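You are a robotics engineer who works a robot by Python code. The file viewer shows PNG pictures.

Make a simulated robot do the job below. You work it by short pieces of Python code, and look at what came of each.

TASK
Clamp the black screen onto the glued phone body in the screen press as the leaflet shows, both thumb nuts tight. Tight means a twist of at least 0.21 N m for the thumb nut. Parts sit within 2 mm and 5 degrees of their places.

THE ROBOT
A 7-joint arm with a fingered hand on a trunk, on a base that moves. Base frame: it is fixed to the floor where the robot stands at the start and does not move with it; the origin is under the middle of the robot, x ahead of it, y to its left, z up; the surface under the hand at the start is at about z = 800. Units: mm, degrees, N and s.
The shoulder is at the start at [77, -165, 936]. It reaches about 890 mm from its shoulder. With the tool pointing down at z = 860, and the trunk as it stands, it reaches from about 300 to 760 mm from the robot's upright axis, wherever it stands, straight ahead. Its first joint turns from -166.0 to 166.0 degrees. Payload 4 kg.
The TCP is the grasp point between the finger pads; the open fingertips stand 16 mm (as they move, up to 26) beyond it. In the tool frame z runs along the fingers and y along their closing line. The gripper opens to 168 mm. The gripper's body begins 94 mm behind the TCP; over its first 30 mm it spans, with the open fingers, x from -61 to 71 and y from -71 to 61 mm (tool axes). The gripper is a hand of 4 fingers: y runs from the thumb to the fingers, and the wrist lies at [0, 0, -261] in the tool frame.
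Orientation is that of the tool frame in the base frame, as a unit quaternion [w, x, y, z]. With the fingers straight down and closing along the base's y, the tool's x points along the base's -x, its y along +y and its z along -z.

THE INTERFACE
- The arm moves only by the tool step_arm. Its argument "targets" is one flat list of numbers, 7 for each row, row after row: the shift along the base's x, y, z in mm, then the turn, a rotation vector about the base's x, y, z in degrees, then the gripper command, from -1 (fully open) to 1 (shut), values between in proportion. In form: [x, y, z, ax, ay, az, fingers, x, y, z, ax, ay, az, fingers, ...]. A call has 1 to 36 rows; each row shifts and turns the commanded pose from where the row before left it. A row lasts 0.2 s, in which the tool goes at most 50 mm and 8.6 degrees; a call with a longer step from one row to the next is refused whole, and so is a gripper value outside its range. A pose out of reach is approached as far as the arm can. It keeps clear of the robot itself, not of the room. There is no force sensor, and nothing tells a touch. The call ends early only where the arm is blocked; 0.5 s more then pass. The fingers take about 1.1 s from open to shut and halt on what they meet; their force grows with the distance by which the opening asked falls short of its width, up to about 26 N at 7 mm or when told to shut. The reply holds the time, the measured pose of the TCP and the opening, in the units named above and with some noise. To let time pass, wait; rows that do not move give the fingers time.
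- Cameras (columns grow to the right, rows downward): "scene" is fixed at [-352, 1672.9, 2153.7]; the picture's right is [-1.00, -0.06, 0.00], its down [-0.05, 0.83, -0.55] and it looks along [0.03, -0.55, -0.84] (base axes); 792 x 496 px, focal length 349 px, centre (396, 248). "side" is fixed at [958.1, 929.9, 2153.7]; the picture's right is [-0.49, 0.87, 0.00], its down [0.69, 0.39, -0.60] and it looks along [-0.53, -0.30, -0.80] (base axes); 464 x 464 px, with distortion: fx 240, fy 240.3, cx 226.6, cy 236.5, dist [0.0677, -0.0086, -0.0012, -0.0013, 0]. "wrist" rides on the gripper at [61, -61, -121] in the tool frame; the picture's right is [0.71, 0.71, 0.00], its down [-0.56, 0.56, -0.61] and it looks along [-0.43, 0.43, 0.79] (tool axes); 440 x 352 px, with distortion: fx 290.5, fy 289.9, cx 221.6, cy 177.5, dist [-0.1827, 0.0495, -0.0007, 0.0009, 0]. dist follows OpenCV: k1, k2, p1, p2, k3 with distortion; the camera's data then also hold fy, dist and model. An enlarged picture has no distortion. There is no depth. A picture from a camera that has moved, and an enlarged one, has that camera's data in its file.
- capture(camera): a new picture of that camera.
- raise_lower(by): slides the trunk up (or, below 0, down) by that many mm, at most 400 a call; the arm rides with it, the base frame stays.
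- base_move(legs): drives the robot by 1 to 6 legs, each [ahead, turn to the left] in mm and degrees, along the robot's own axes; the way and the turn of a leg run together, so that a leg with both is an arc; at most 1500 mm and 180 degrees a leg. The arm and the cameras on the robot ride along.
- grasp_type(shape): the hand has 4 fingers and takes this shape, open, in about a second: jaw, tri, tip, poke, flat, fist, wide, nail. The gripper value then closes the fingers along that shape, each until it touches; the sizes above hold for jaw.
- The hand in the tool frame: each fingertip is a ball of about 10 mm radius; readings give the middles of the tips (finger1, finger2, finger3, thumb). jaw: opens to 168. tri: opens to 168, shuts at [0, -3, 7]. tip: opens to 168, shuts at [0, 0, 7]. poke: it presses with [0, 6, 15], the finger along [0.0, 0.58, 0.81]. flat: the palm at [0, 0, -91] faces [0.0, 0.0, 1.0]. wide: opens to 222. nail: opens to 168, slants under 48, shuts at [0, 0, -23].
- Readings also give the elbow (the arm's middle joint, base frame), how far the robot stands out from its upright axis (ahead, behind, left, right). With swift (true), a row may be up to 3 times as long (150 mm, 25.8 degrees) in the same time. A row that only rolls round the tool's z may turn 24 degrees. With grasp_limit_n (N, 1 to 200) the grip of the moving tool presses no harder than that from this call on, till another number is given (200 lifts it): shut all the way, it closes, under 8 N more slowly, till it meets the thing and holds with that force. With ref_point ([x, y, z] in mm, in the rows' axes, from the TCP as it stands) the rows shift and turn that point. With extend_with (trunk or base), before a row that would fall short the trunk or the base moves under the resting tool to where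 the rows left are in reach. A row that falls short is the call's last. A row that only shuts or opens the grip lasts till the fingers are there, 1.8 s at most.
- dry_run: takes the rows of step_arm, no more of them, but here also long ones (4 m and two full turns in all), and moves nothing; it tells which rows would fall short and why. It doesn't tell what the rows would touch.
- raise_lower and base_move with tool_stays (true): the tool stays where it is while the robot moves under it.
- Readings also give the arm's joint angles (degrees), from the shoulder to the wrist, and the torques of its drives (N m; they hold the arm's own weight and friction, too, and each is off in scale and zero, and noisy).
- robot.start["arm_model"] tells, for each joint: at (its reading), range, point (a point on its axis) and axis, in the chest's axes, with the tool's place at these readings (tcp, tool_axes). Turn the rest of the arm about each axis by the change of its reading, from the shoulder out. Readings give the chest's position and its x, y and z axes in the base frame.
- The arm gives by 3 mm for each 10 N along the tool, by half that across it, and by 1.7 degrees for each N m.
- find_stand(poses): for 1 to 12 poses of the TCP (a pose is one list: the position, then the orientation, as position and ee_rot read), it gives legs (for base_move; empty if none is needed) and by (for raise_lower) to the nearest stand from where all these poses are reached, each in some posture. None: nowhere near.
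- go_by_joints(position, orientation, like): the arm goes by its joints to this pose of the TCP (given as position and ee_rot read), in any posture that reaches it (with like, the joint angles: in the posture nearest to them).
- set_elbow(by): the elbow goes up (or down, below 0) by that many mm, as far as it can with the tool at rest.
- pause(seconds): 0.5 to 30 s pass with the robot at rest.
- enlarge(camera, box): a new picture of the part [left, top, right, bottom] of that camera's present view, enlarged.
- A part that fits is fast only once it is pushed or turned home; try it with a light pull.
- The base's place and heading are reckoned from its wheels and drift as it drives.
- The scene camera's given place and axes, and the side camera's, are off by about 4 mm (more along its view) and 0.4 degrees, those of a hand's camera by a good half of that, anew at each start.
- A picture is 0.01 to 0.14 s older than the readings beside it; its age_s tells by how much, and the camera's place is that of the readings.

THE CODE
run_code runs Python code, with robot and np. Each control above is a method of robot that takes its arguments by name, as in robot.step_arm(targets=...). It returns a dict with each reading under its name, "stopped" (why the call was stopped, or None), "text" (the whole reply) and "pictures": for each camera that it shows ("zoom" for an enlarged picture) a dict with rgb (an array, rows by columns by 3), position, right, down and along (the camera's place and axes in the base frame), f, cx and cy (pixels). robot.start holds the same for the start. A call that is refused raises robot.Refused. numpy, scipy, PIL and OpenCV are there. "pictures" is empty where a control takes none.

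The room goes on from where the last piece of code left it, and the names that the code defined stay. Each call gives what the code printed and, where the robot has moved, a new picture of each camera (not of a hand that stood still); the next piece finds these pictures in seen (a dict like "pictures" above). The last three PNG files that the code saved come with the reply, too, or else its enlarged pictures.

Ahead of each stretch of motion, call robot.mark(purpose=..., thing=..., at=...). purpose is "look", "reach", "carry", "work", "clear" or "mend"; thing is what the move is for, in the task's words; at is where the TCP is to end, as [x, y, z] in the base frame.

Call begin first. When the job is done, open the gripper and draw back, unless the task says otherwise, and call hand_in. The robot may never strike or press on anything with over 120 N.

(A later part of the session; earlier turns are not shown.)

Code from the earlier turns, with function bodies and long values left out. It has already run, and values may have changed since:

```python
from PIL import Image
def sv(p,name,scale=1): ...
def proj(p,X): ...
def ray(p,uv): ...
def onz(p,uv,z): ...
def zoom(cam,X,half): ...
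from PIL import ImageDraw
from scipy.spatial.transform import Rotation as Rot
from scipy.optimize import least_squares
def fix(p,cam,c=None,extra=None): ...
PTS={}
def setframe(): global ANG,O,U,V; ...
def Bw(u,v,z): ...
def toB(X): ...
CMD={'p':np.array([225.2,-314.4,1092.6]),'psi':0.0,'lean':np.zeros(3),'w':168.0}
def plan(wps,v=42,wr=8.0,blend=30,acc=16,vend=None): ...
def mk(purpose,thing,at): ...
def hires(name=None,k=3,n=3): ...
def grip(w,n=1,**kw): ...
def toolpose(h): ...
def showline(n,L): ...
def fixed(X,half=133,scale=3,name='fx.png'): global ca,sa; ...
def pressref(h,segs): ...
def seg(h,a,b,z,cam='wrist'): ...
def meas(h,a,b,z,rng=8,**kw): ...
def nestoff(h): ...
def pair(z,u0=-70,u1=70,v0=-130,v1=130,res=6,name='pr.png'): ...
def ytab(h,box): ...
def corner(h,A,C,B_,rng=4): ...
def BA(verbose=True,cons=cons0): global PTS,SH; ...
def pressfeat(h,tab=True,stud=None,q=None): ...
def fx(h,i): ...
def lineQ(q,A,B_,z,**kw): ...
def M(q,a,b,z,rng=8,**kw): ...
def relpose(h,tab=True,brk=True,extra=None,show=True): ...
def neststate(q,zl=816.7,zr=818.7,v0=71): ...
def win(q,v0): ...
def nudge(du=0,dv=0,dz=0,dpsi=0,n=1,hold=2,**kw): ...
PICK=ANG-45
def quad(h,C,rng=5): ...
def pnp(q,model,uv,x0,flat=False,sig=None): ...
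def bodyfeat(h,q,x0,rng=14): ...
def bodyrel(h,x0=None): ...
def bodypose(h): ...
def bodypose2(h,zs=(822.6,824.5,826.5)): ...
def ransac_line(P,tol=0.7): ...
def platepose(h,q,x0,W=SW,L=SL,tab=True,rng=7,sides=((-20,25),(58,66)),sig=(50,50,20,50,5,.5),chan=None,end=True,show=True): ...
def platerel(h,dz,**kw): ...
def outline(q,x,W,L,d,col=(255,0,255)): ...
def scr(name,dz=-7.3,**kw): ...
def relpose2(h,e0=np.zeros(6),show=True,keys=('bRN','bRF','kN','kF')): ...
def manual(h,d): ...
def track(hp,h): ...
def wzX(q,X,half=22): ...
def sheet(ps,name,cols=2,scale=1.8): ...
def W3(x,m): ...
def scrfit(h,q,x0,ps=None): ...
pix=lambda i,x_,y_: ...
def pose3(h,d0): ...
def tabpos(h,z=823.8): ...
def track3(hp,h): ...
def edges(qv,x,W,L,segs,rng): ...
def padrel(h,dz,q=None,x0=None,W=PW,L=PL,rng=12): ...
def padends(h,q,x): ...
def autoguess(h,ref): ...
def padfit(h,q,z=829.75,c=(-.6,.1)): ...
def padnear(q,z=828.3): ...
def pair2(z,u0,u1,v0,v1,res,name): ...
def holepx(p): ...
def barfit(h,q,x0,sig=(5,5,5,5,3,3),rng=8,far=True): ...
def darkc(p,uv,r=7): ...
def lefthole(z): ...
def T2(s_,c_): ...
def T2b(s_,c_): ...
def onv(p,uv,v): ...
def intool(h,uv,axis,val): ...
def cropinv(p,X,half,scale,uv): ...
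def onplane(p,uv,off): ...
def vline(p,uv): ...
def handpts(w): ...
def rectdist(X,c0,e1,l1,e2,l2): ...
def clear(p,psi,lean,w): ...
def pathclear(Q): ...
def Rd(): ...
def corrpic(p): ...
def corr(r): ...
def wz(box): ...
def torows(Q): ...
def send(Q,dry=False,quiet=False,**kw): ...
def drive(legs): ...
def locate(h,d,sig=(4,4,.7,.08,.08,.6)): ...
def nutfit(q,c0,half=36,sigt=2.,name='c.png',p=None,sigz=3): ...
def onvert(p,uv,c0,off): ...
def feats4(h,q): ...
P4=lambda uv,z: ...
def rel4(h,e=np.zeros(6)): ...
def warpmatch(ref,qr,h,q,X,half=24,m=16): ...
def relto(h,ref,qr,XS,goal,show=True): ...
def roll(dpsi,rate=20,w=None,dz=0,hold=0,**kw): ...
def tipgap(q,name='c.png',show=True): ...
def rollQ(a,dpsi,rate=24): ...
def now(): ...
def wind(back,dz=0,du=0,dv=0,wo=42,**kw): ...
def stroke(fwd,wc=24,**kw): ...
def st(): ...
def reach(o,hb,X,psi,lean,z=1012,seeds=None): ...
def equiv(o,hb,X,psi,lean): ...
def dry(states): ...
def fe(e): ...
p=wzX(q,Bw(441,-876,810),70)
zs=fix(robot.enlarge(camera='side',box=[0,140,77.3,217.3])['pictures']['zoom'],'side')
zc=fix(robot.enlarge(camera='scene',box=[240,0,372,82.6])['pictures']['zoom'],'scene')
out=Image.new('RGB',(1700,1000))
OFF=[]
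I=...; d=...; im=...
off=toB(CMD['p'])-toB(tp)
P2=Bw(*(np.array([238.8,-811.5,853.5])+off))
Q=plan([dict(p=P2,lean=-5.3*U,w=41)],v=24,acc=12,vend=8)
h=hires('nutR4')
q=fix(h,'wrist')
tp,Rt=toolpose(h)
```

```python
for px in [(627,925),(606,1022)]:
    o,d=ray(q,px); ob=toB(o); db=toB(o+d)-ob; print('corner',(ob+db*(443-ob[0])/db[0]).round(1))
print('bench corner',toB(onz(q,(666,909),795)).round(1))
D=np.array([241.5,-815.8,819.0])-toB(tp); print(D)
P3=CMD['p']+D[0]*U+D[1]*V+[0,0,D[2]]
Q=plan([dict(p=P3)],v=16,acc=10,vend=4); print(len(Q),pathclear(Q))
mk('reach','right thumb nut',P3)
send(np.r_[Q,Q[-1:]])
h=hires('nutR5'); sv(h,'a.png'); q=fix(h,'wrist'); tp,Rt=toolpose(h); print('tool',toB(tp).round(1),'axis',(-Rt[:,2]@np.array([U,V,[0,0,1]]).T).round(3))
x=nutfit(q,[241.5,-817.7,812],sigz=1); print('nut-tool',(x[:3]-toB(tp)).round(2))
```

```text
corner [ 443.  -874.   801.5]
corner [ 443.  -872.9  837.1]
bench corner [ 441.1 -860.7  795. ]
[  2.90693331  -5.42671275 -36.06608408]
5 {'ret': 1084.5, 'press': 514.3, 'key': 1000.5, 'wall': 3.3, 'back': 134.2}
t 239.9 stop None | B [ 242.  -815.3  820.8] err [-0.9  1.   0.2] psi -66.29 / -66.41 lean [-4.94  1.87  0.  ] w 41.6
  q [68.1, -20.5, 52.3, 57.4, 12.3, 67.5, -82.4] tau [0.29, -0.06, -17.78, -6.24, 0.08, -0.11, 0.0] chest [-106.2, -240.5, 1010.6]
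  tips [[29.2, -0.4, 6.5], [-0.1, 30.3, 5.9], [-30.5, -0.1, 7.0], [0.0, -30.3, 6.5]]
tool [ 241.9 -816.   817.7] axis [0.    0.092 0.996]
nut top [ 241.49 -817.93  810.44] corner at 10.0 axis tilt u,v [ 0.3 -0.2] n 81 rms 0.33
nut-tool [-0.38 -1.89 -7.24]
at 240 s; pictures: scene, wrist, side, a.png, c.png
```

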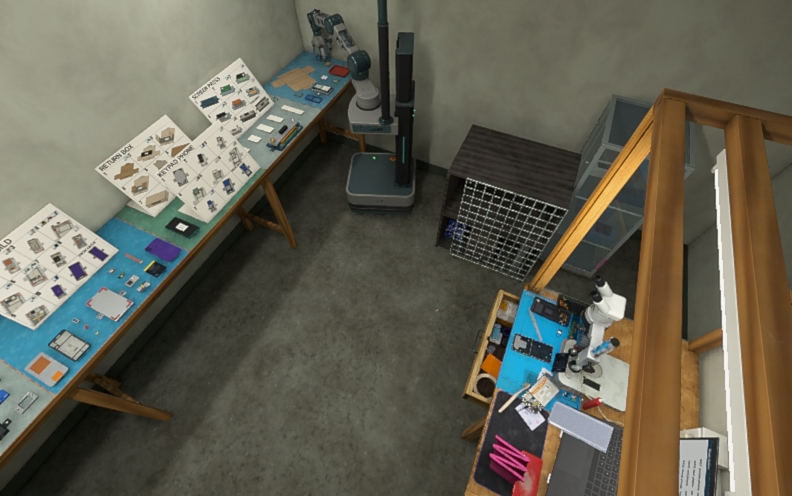

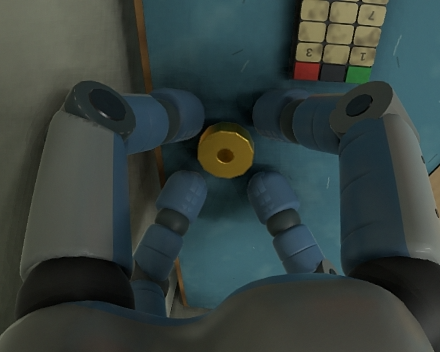

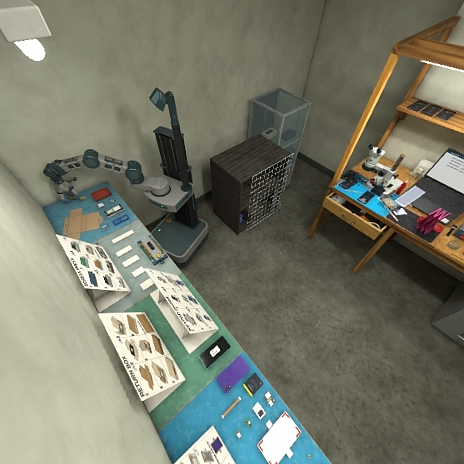

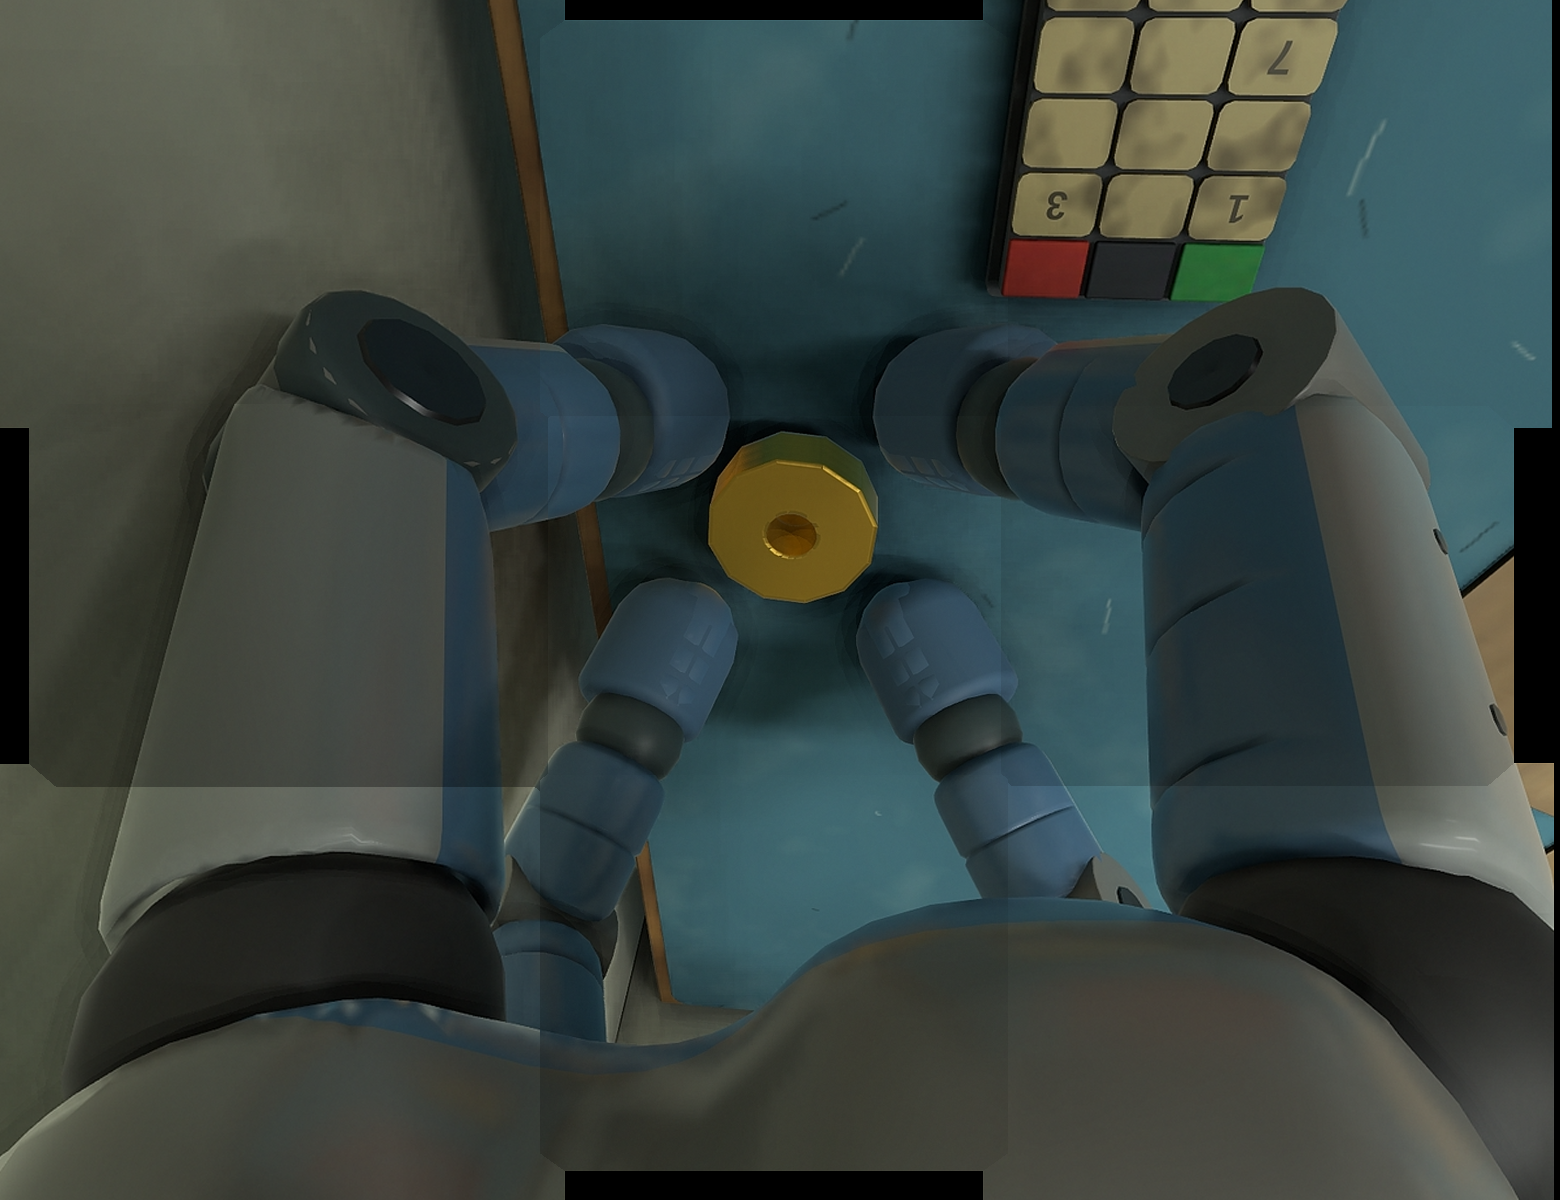

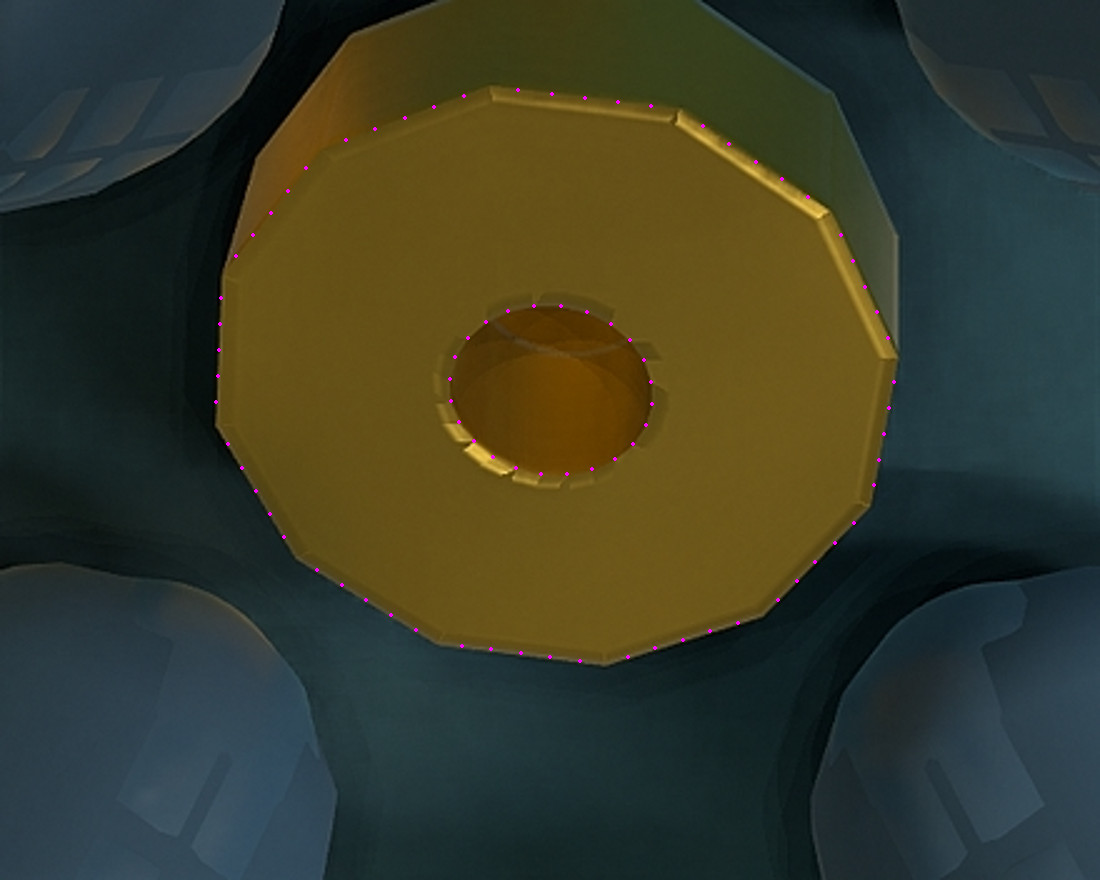

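```python
mk('reach','right thumb nut',CMD['p']+[0,0,-1.2])
a=now(); b=a.copy(); b[:3]+=-0.5*V+[0,0,-1.3]; b[7]=35; c=b.copy(); c[7]=24
send(np.array([a,b,b,c,c]),grasp_limit_n=12)
h=hires('nutR6'); sv(h,'a.png'); q=fix(h,'wrist'); tp,Rt=toolpose(h); print('tool',toB(tp).round(1),'axis',(-Rt[:,2]@np.array([U,V,[0,0,1]]).T).round(3))
x=nutfit(q,toB(tp)+[0,-1,-6],sigz=2); print('nut-tool',(x[:3]-toB(tp)).round(2))
```

```text
t 242.0 stop None | B [ 242.8 -815.7  818.7] err [-0.   1.1 -0.6] psi -66.13 / -66.41 lean [-4.78  1.9   0.  ] w 33.1
  q [68.1, -20.4, 52.5, 57.3, 12.2, 67.3, -82.4] tau [-0.4, 0.27, -18.51, -6.84, 0.25, 0.04, -0.06] chest [-106.1, -240.5, 1010.6]
  tips [[20.8, -0.2, 4.6], [-0.3, 20.0, 4.9], [-20.9, 0.1, 4.5], [-0.3, -21.9, 5.4]]
tool [ 243.2 -815.2  818.1] axis [0.001 0.091 0.996]
nut top [ 243.24 -815.75  812.99] corner at 14.5 axis tilt u,v [1.1 2. ] n 59 rms 0.72
nut-tool [ 0.03 -0.53 -5.09]
at 242 s; pictures: scene, wrist, side, a.png, c.png
```

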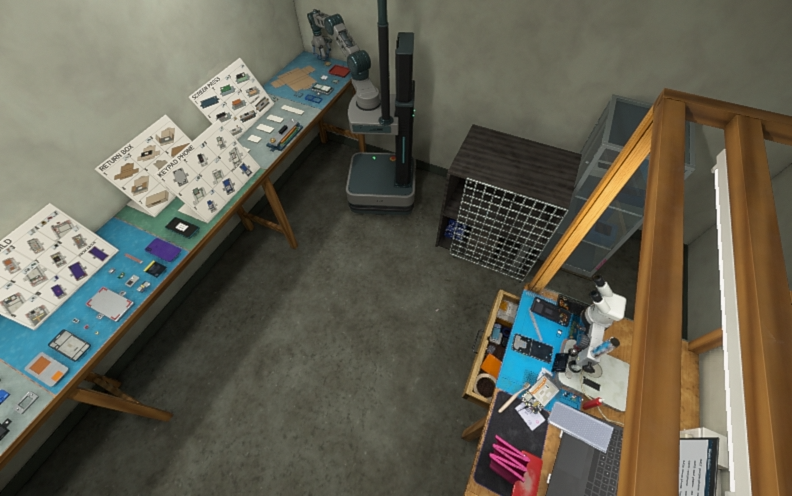

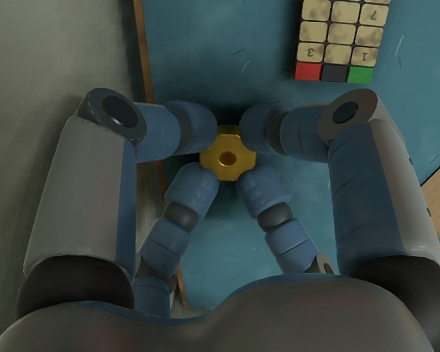

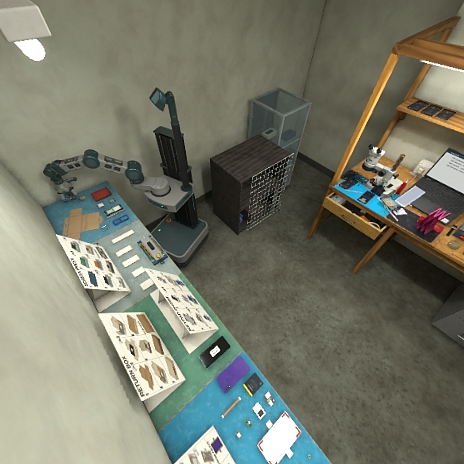

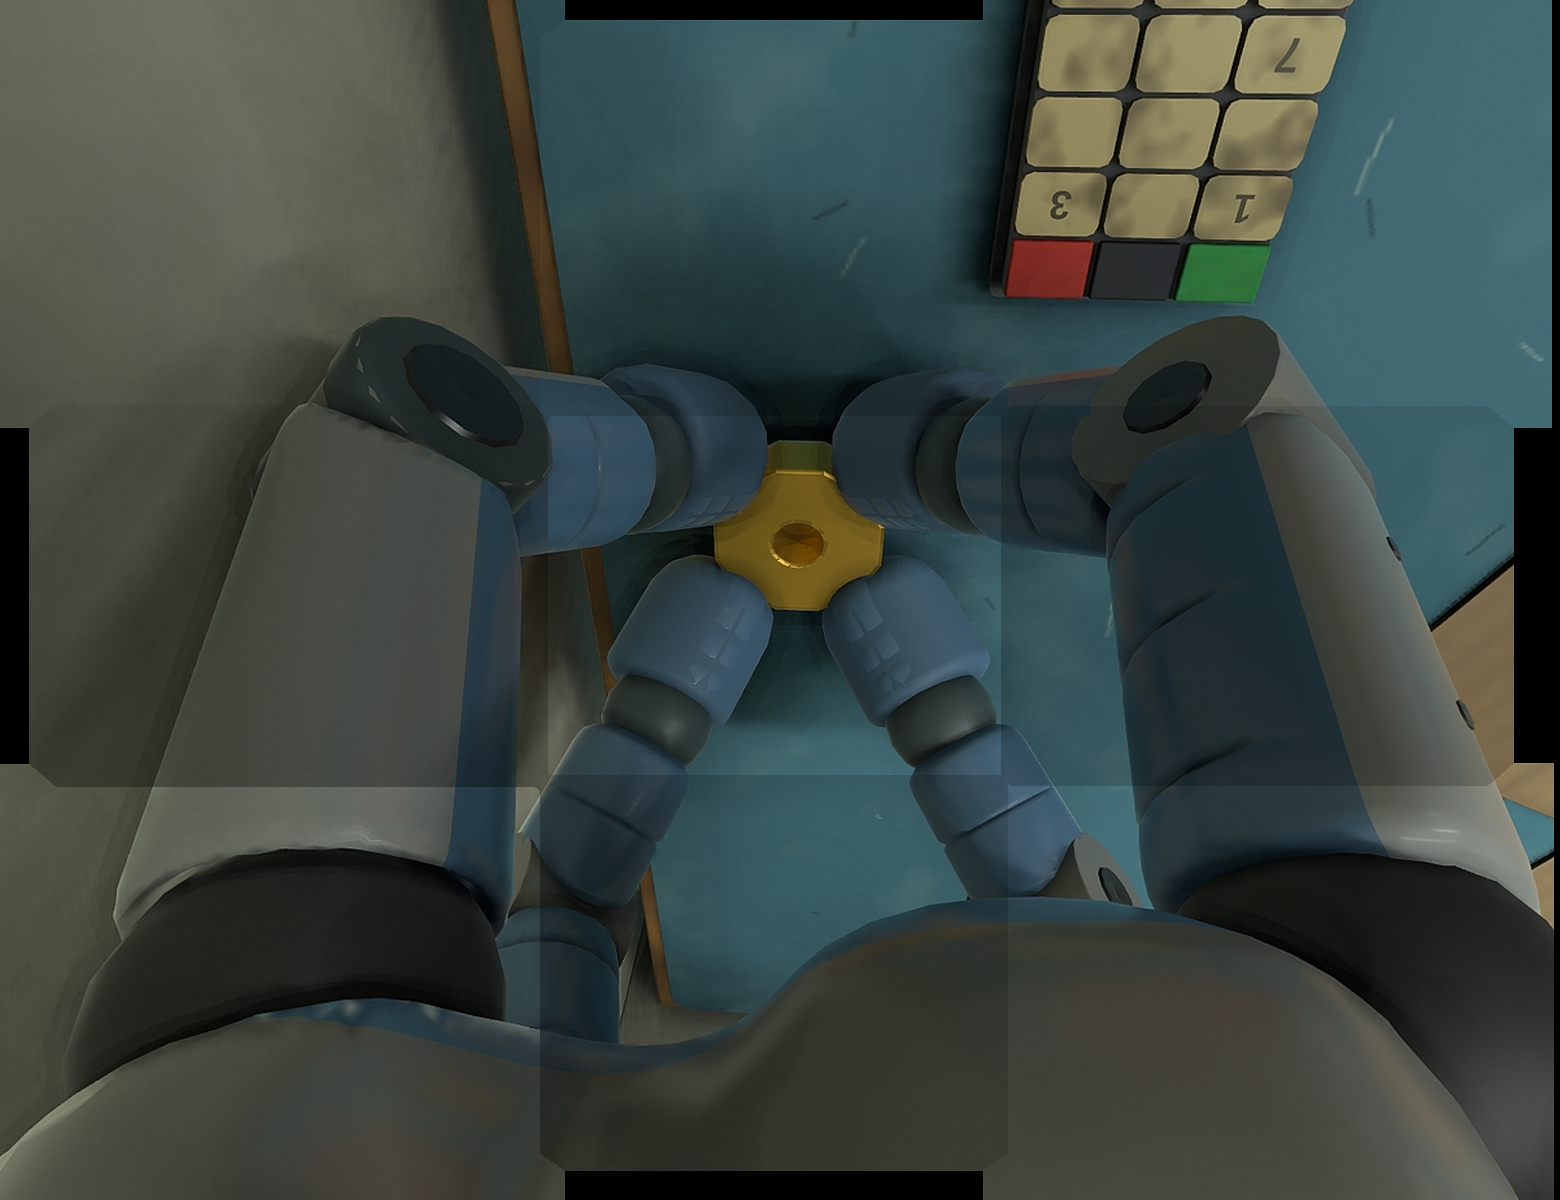

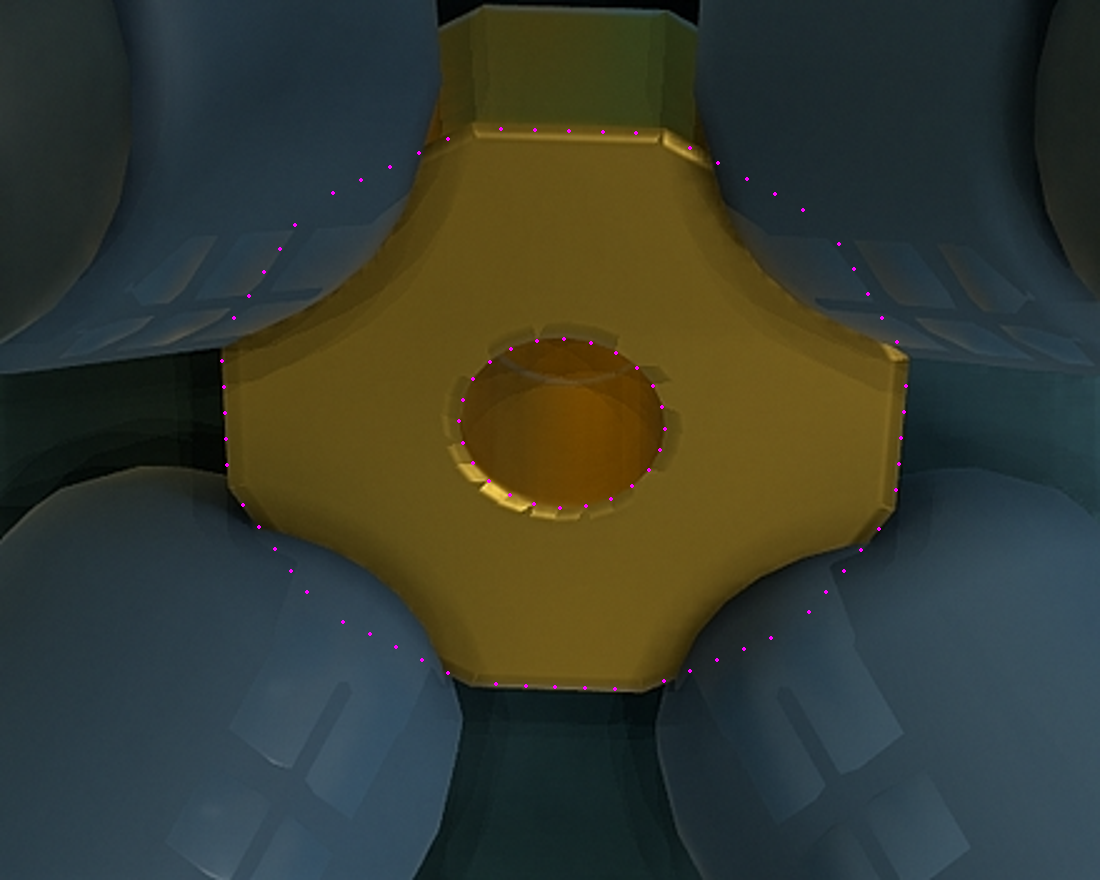

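```python
PSI_R=PICK+175
H=Bw(0.3,-99,910)
Q=plan([dict(p=Bw(238,-795,868),blend=25),dict(p=Bw(60,-260,925),psi=PSI_R-25,lean=0*U,blend=60),dict(p=H,psi=PSI_R)],v=40,wr=8.2,acc=11,vend=10); print(len(Q),pathclear(Q))
print(np.array([np.r_[toB(x[:3]),x[3]] for x in Q[:7]]).round(1))
mk('carry','right thumb nut',H)
send(np.r_[Q,Q[-1:]])
h=hires('nutR7'); sv(h,'a.png'); q=fix(h,'wrist'); tp,Rt=toolpose(h); print('tool',toB(tp).round(1),'axis',(-Rt[:,2]@np.array([U,V,[0,0,1]]).T).round(3))
x=nutfit(q,toB(tp)+[0,0,-5],sigz=2,sigt=5); print('nut-tool',(x[:3]-toB(tp)).round(2))
print({k:proj(q,[PTS[k]])[0].round(0) for k in('studR','studR2','scrR','bRN','bRF')})
```

```text
28 {'ret': 463.5, 'press': 169.4, 'key': 316.1, 'wall': 6.3, 'back': 134.2}
[[ 242.8 -816.8  819.3  -66.4]
 [ 241.9 -812.5  829.   -66.4]
 [ 239.9 -803.6  848.4  -66.4]
 [ 233.3 -780.9  868.4  -62.3]
 [ 223.7 -752.   872.6  -54.4]
 [ 214.2 -723.6  875.6  -46.4]
 [ 204.8 -695.2  878.6  -38.4]]
t 248.2 stop None | B [ -0.2 -99.7 907.7] err [-0.5 -0.7 -2.3] psi 108.57 / 108.59 lean [ 0.04  0.25 -0.  ] w 32.6
  q [36.7, -81.4, 22.2, 89.3, -0.4, 68.5, -153.1] tau [0.17, -0.05, -13.27, -6.68, -0.02, -0.06, 0.0] chest [-106.1, -240.3, 1011.4]
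  tips [[20.8, -0.2, 4.6], [-0.3, 20.0, 4.9], [-20.8, -0.4, 5.0], [-0.3, -21.9, 5.4]]
tool [ -1.1 -99.1 906.8] axis [0.    0.001 1.   ]
nut top [ -2.31 -98.91 900.13] corner at 10.4 axis tilt u,v [-0.   5.3] n 51 rms 0.84
nut-tool [-1.17  0.15 -6.7 ]
{'studR': array([792., 418.]), 'studR2': array([796., 416.]), 'scrR': array([902., 319.]), 'bRN': array([859., 503.]), 'bRF': array([842., 106.])}
at 248 s; pictures: scene, wrist, side, a.png, c.png
```

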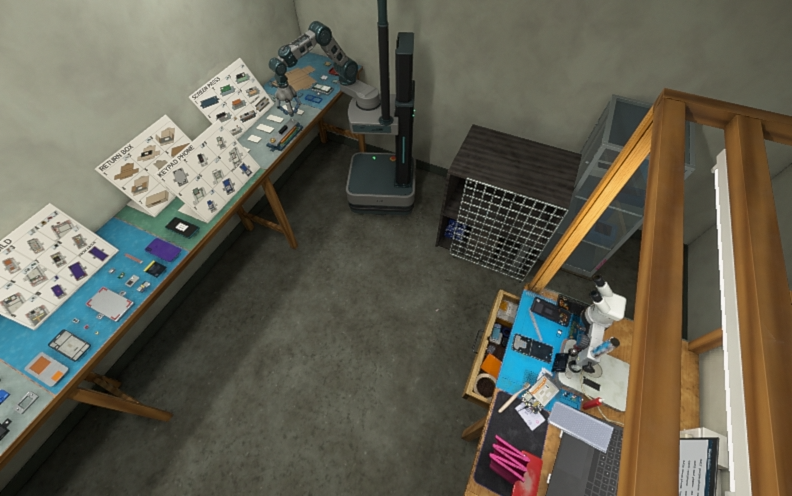

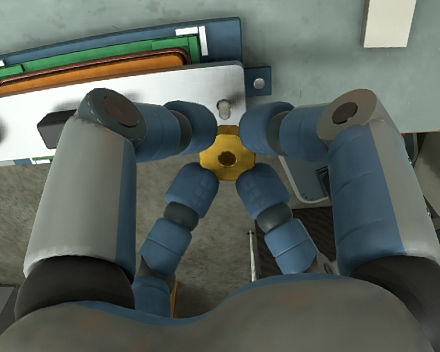

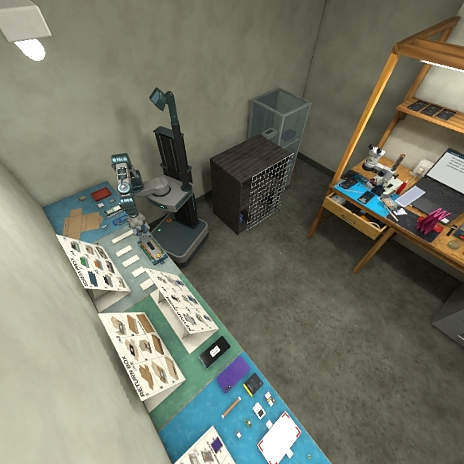

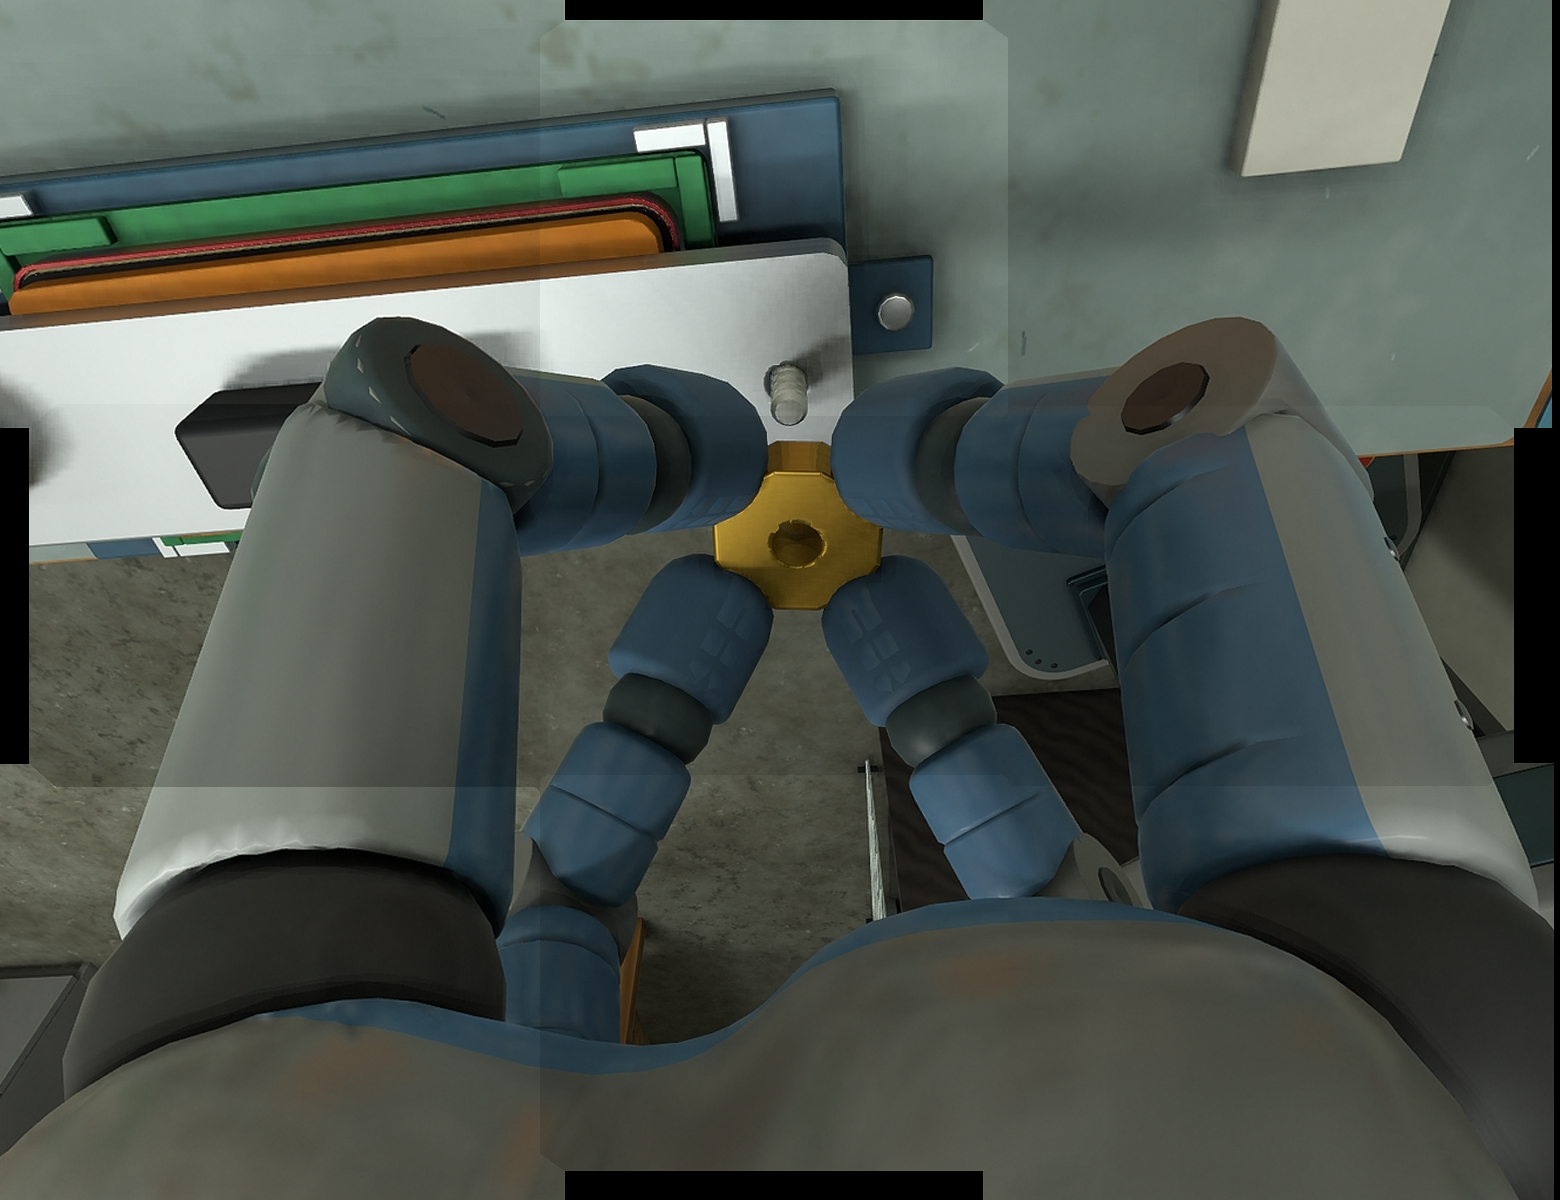

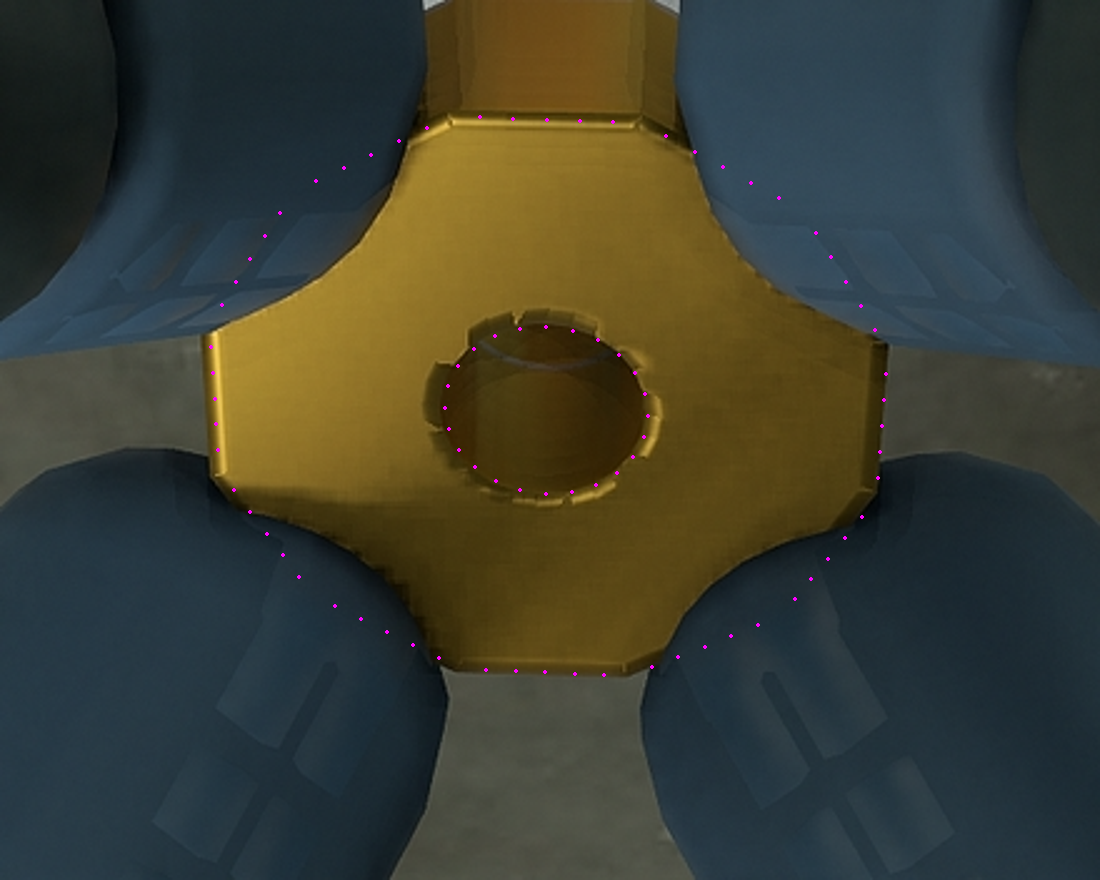

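```python
pn=wzX(q,tp+[0,0,-8],36); Image.fromarray(pn['rgb']).resize((1320,1056),Image.BICUBIC).save('b.png')
ps=wzX(q,Bw(0,-108,840),44); Image.fromarray(ps['rgb']).resize((1320,1056),Image.BICUBIC).save('c.png')
print(toB(PTS['scrR']),toB(PTS['studR']),toB(PTS['studR2']),toB(PTS['bRF']))
```

```text
[   0.02799896 -127.97189715  804.23947169] [  0.         -98.72616319 855.38067846] [  0.31458545 -99.56175995 855.38      ] [  50.7658186  -114.28287489  810.77039489]
at 248 s; pictures: b.png, c.png
```

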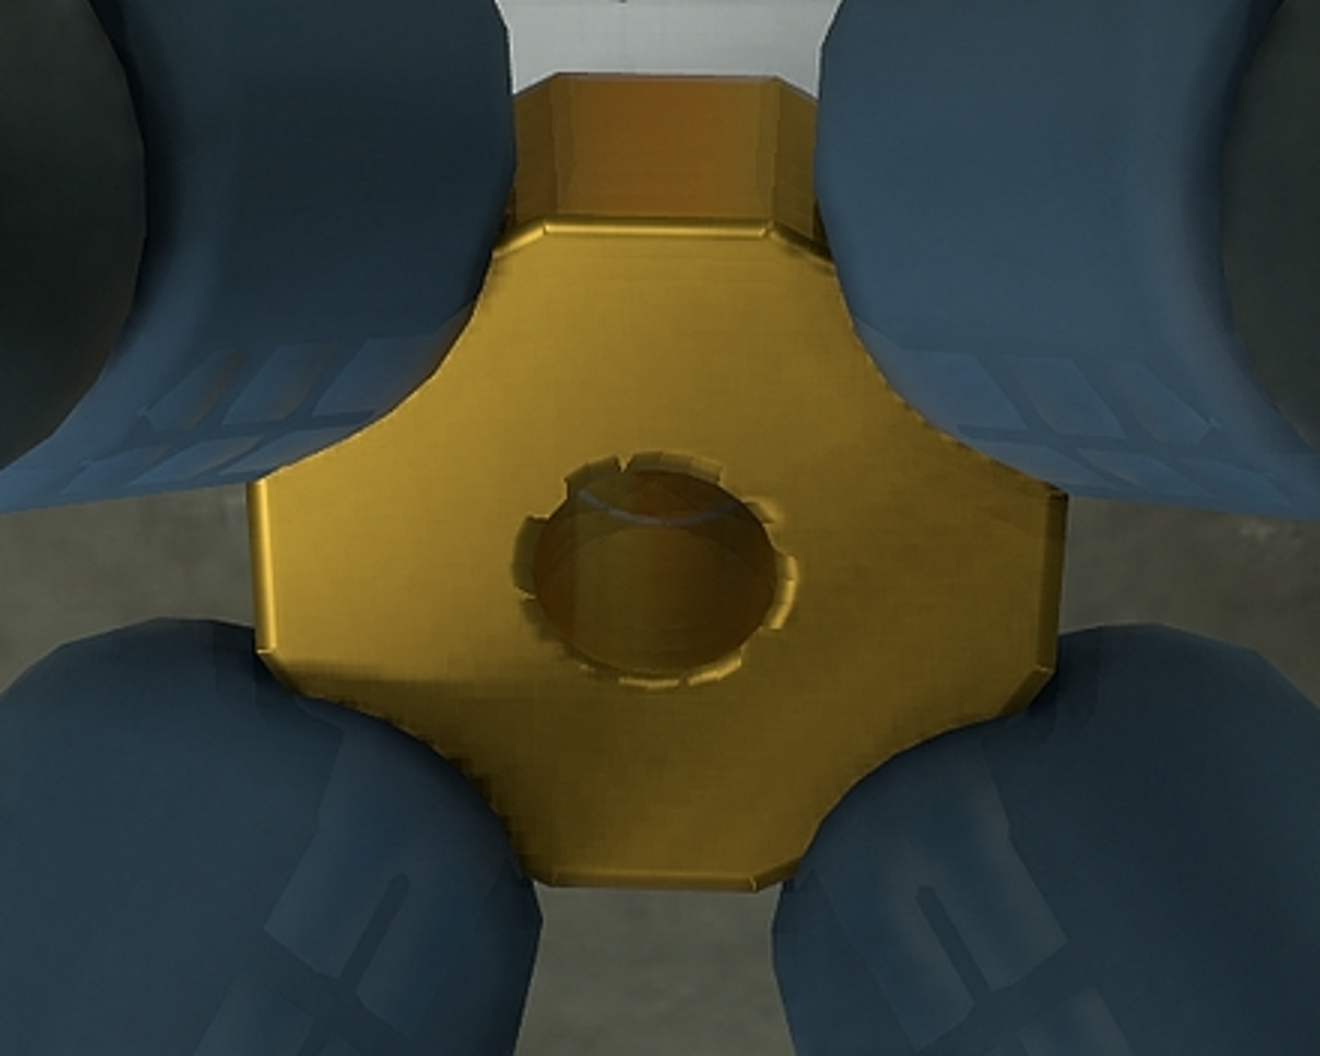

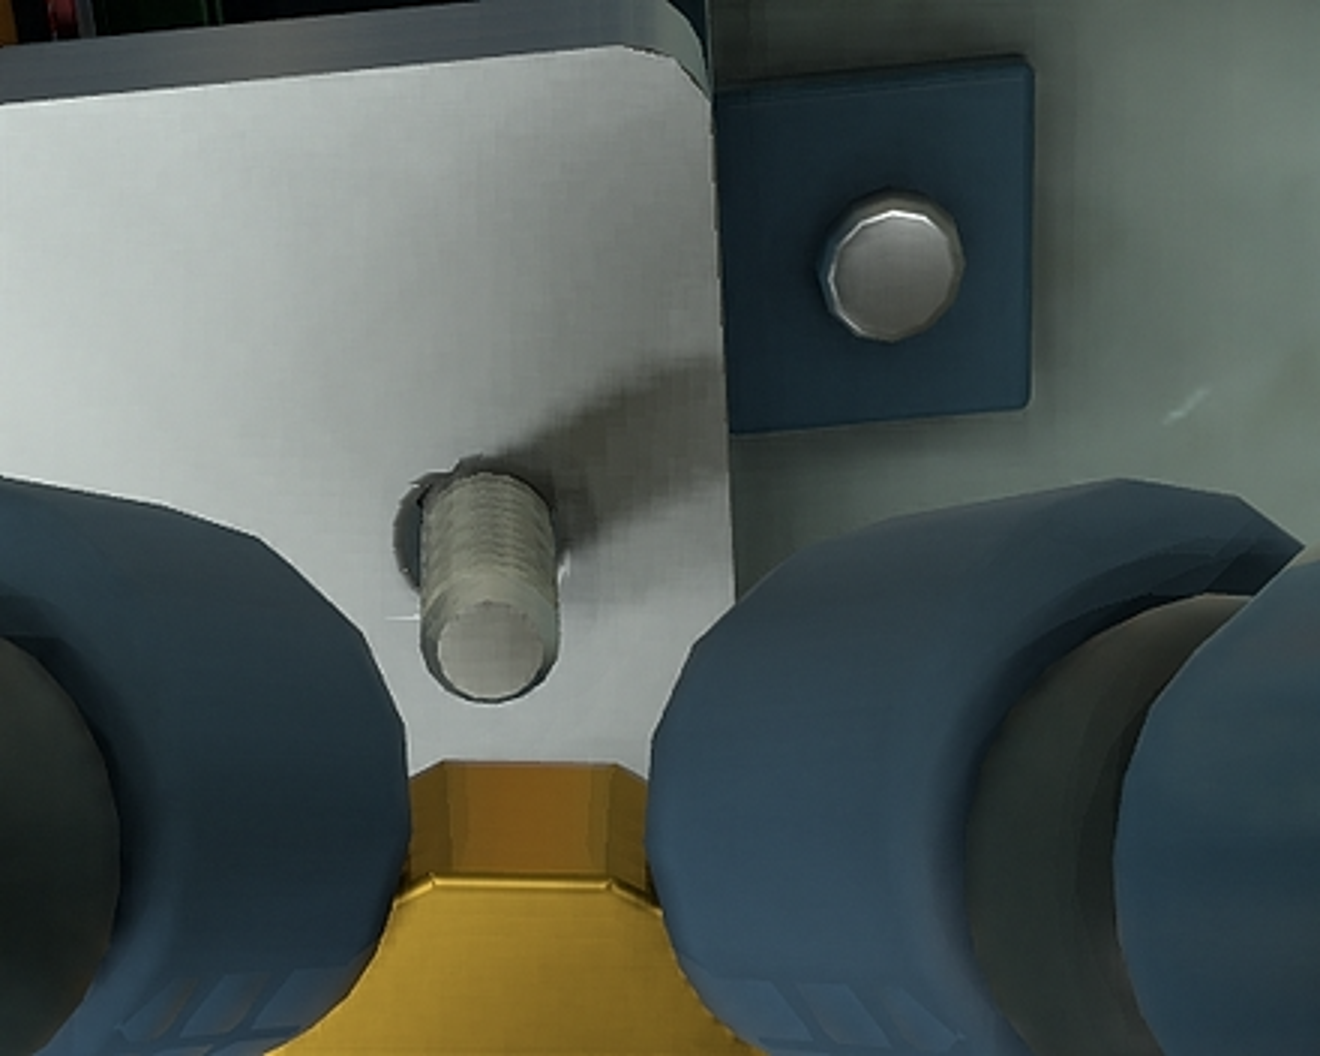

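```python
def ncorner(k,z,r=15): a=np.radians(30*k); return [r*np.cos(a),r*np.sin(a),z]
# camera on the +u side, picture right = -v; corner 0 at about +10 deg
obs=[(ncorner(0,-.6),(545,220)),(ncorner(-1,-.6),(772,223)),(ncorner(0,-9.6),(555,73)),(ncorner(-1,-9.6),(778,77)),(ncorner(5,-.5,14.9),(548,887)),(ncorner(6,-.5,14.9),(758,891)),(ncorner(3,-.6),(255,652)),(ncorner(-4,-.6),(1055,670)),(ncorner(-3,-.6),(1069,490)),(ncorner(2,-.6),(247,478)),([0,0,-.4],(655,570))]
f=lambda x:(proj(pn,W3(x,np.array([o[0] for o in obs])))*3-np.array([o[1] for o in obs])).ravel()
s=least_squares(f,np.r_[toB(tp)+[0,0,-5],10,0,0],loss='soft_l1',f_scale=2); xn=s.x; print(xn.round(2),s.fun.round(0))
ax=Rot.from_euler('ZYX',xn[3:],degrees=True).apply([0,0,1]); print('axis tilt',np.degrees(ax[:2]).round(1),'top-tool',(xn[:3]-toB(tp)).round(2),'bottom-tool',(xn[:3]-14.7*ax-toB(tp)).round(2))
print('tool axis',np.degrees(-Rt[:,2]@np.array([U,V]).T).round(2))
for z in(855,856,857): print(z,toB(onz(ps,(491/3,651/3),z)).round(2))
print('screw',toB(onz(ps,(893/3,275/3),804.24)).round(2))
# depth from known points
tipc=(491/3,651/3)
def fe(e):
    qq=fix(h,'wrist',None,e); pp=dict(ps); pp.update({k:qq[k] for k in('position','right','down','along')})
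    return np.r_[(proj(pp,[Bw(0.2,-99.1,856)])[0]-tipc)/1.5,(proj(pp,[PTS['scrR']])[0]-(893/3,275/3))/1.5,(proj(qq,[PTS['bRF']])[0]-(836,97))/1.5,e/np.array([4,4,1,.15,.15,.6])]
s=least_squares(fe,np.zeros(6)); print(s.x.round(2),s.fun.round(1))
```

```text
[ -0.8  -98.85 902.67  10.1   -0.45  -2.78] [-2. -3.  3. -2. -0. 13. -2. 12.  2. -3. -4. -2.  0.  1.  1. -0.  3.  1.
 -3. -3.  0.  7.]
axis tilt [-0.9  2.7] top-tool [ 0.34  0.21 -4.16] bottom-tool [  0.58  -0.48 -18.84]
tool axis [0.02 0.08]
855 [  1.15 -98.26 855.  ]
856 [  1.63 -98.29 856.  ]
857 [  2.11 -98.31 857.  ]
screw [   1.8  -126.29  804.24]
[-1.64 -0.22 -0.01 -0.08  0.08 -0.02] [-1.2 -0.5  1.6  0.2 -0.2  0.5 -0.4 -0.1 -0.  -0.5  0.5 -0. ]
at 248 s; pictures: none, as the robot has not moved
```

```python
hR,qR=h,q
XR=[onz(q,(895,311),804.24),onz(q,(930,258),801.5),onz(q,(930,346),801.5),onz(q,(835,96),810.7),onz(q,(716,124),815.2),onz(q,(730,219),815.2),onz(q,(637,132),815.2),onz(q,(830,254),838.3),onz(q,(1243,175),806),onz(q,(1400,159),806),onz(q,(562,170),815)]
SR_=np.array([1.63,-98.29,856.]); GOAL=SR_+[-0.25,0.6,0]
D=np.r_[GOAL[:2],878.0]-toB(tp); print(D)
P=CMD['p']+D[0]*U+D[1]*V+[0,0,D[2]]
mk('carry','right thumb nut',P)
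Q=plan([dict(p=CMD['p']+D[0]*U+D[1]*V+[0,0,-14],blend=8),dict(p=P)],v=14,acc=9,vend=4)
send(np.r_[Q,Q[-1:]])
h=hires('nutR8'); sv(h,'a.png'); t_,e_=relto(h,hR,qR,XR,np.r_[GOAL[:2],878.0])
```

```text
[  2.51726066   1.3663849  -28.8295785 ]
t 249.7 stop None | B [  1.8 -97.6 881.2] err [-1.  0.  0.] psi 108.57 / 108.59 lean [ 0.04  0.25 -0.  ] w 32.4
  q [37.0, -81.5, 24.8, 91.1, -0.3, 64.2, -153.3] tau [0.04, -0.25, -13.7, -6.37, 0.02, -0.05, -0.01] chest [-106.1, -240.2, 1011.4]
  tips [[20.8, -0.2, 4.6], [-0.3, 20.0, 4.9], [-20.8, -0.4, 5.0], [-0.3, -21.9, 5.4]]
tool [  1.04 -97.28 880.1 ] to goal [ 0.34 -0.41 -2.1 ] res [0.3 0.5 2.1 0.1 0.3 0.3 0.2 0.1 0.7] e [0.2 0.7 0.2]
at 250 s; pictures: scene, wrist, side, a.png
```

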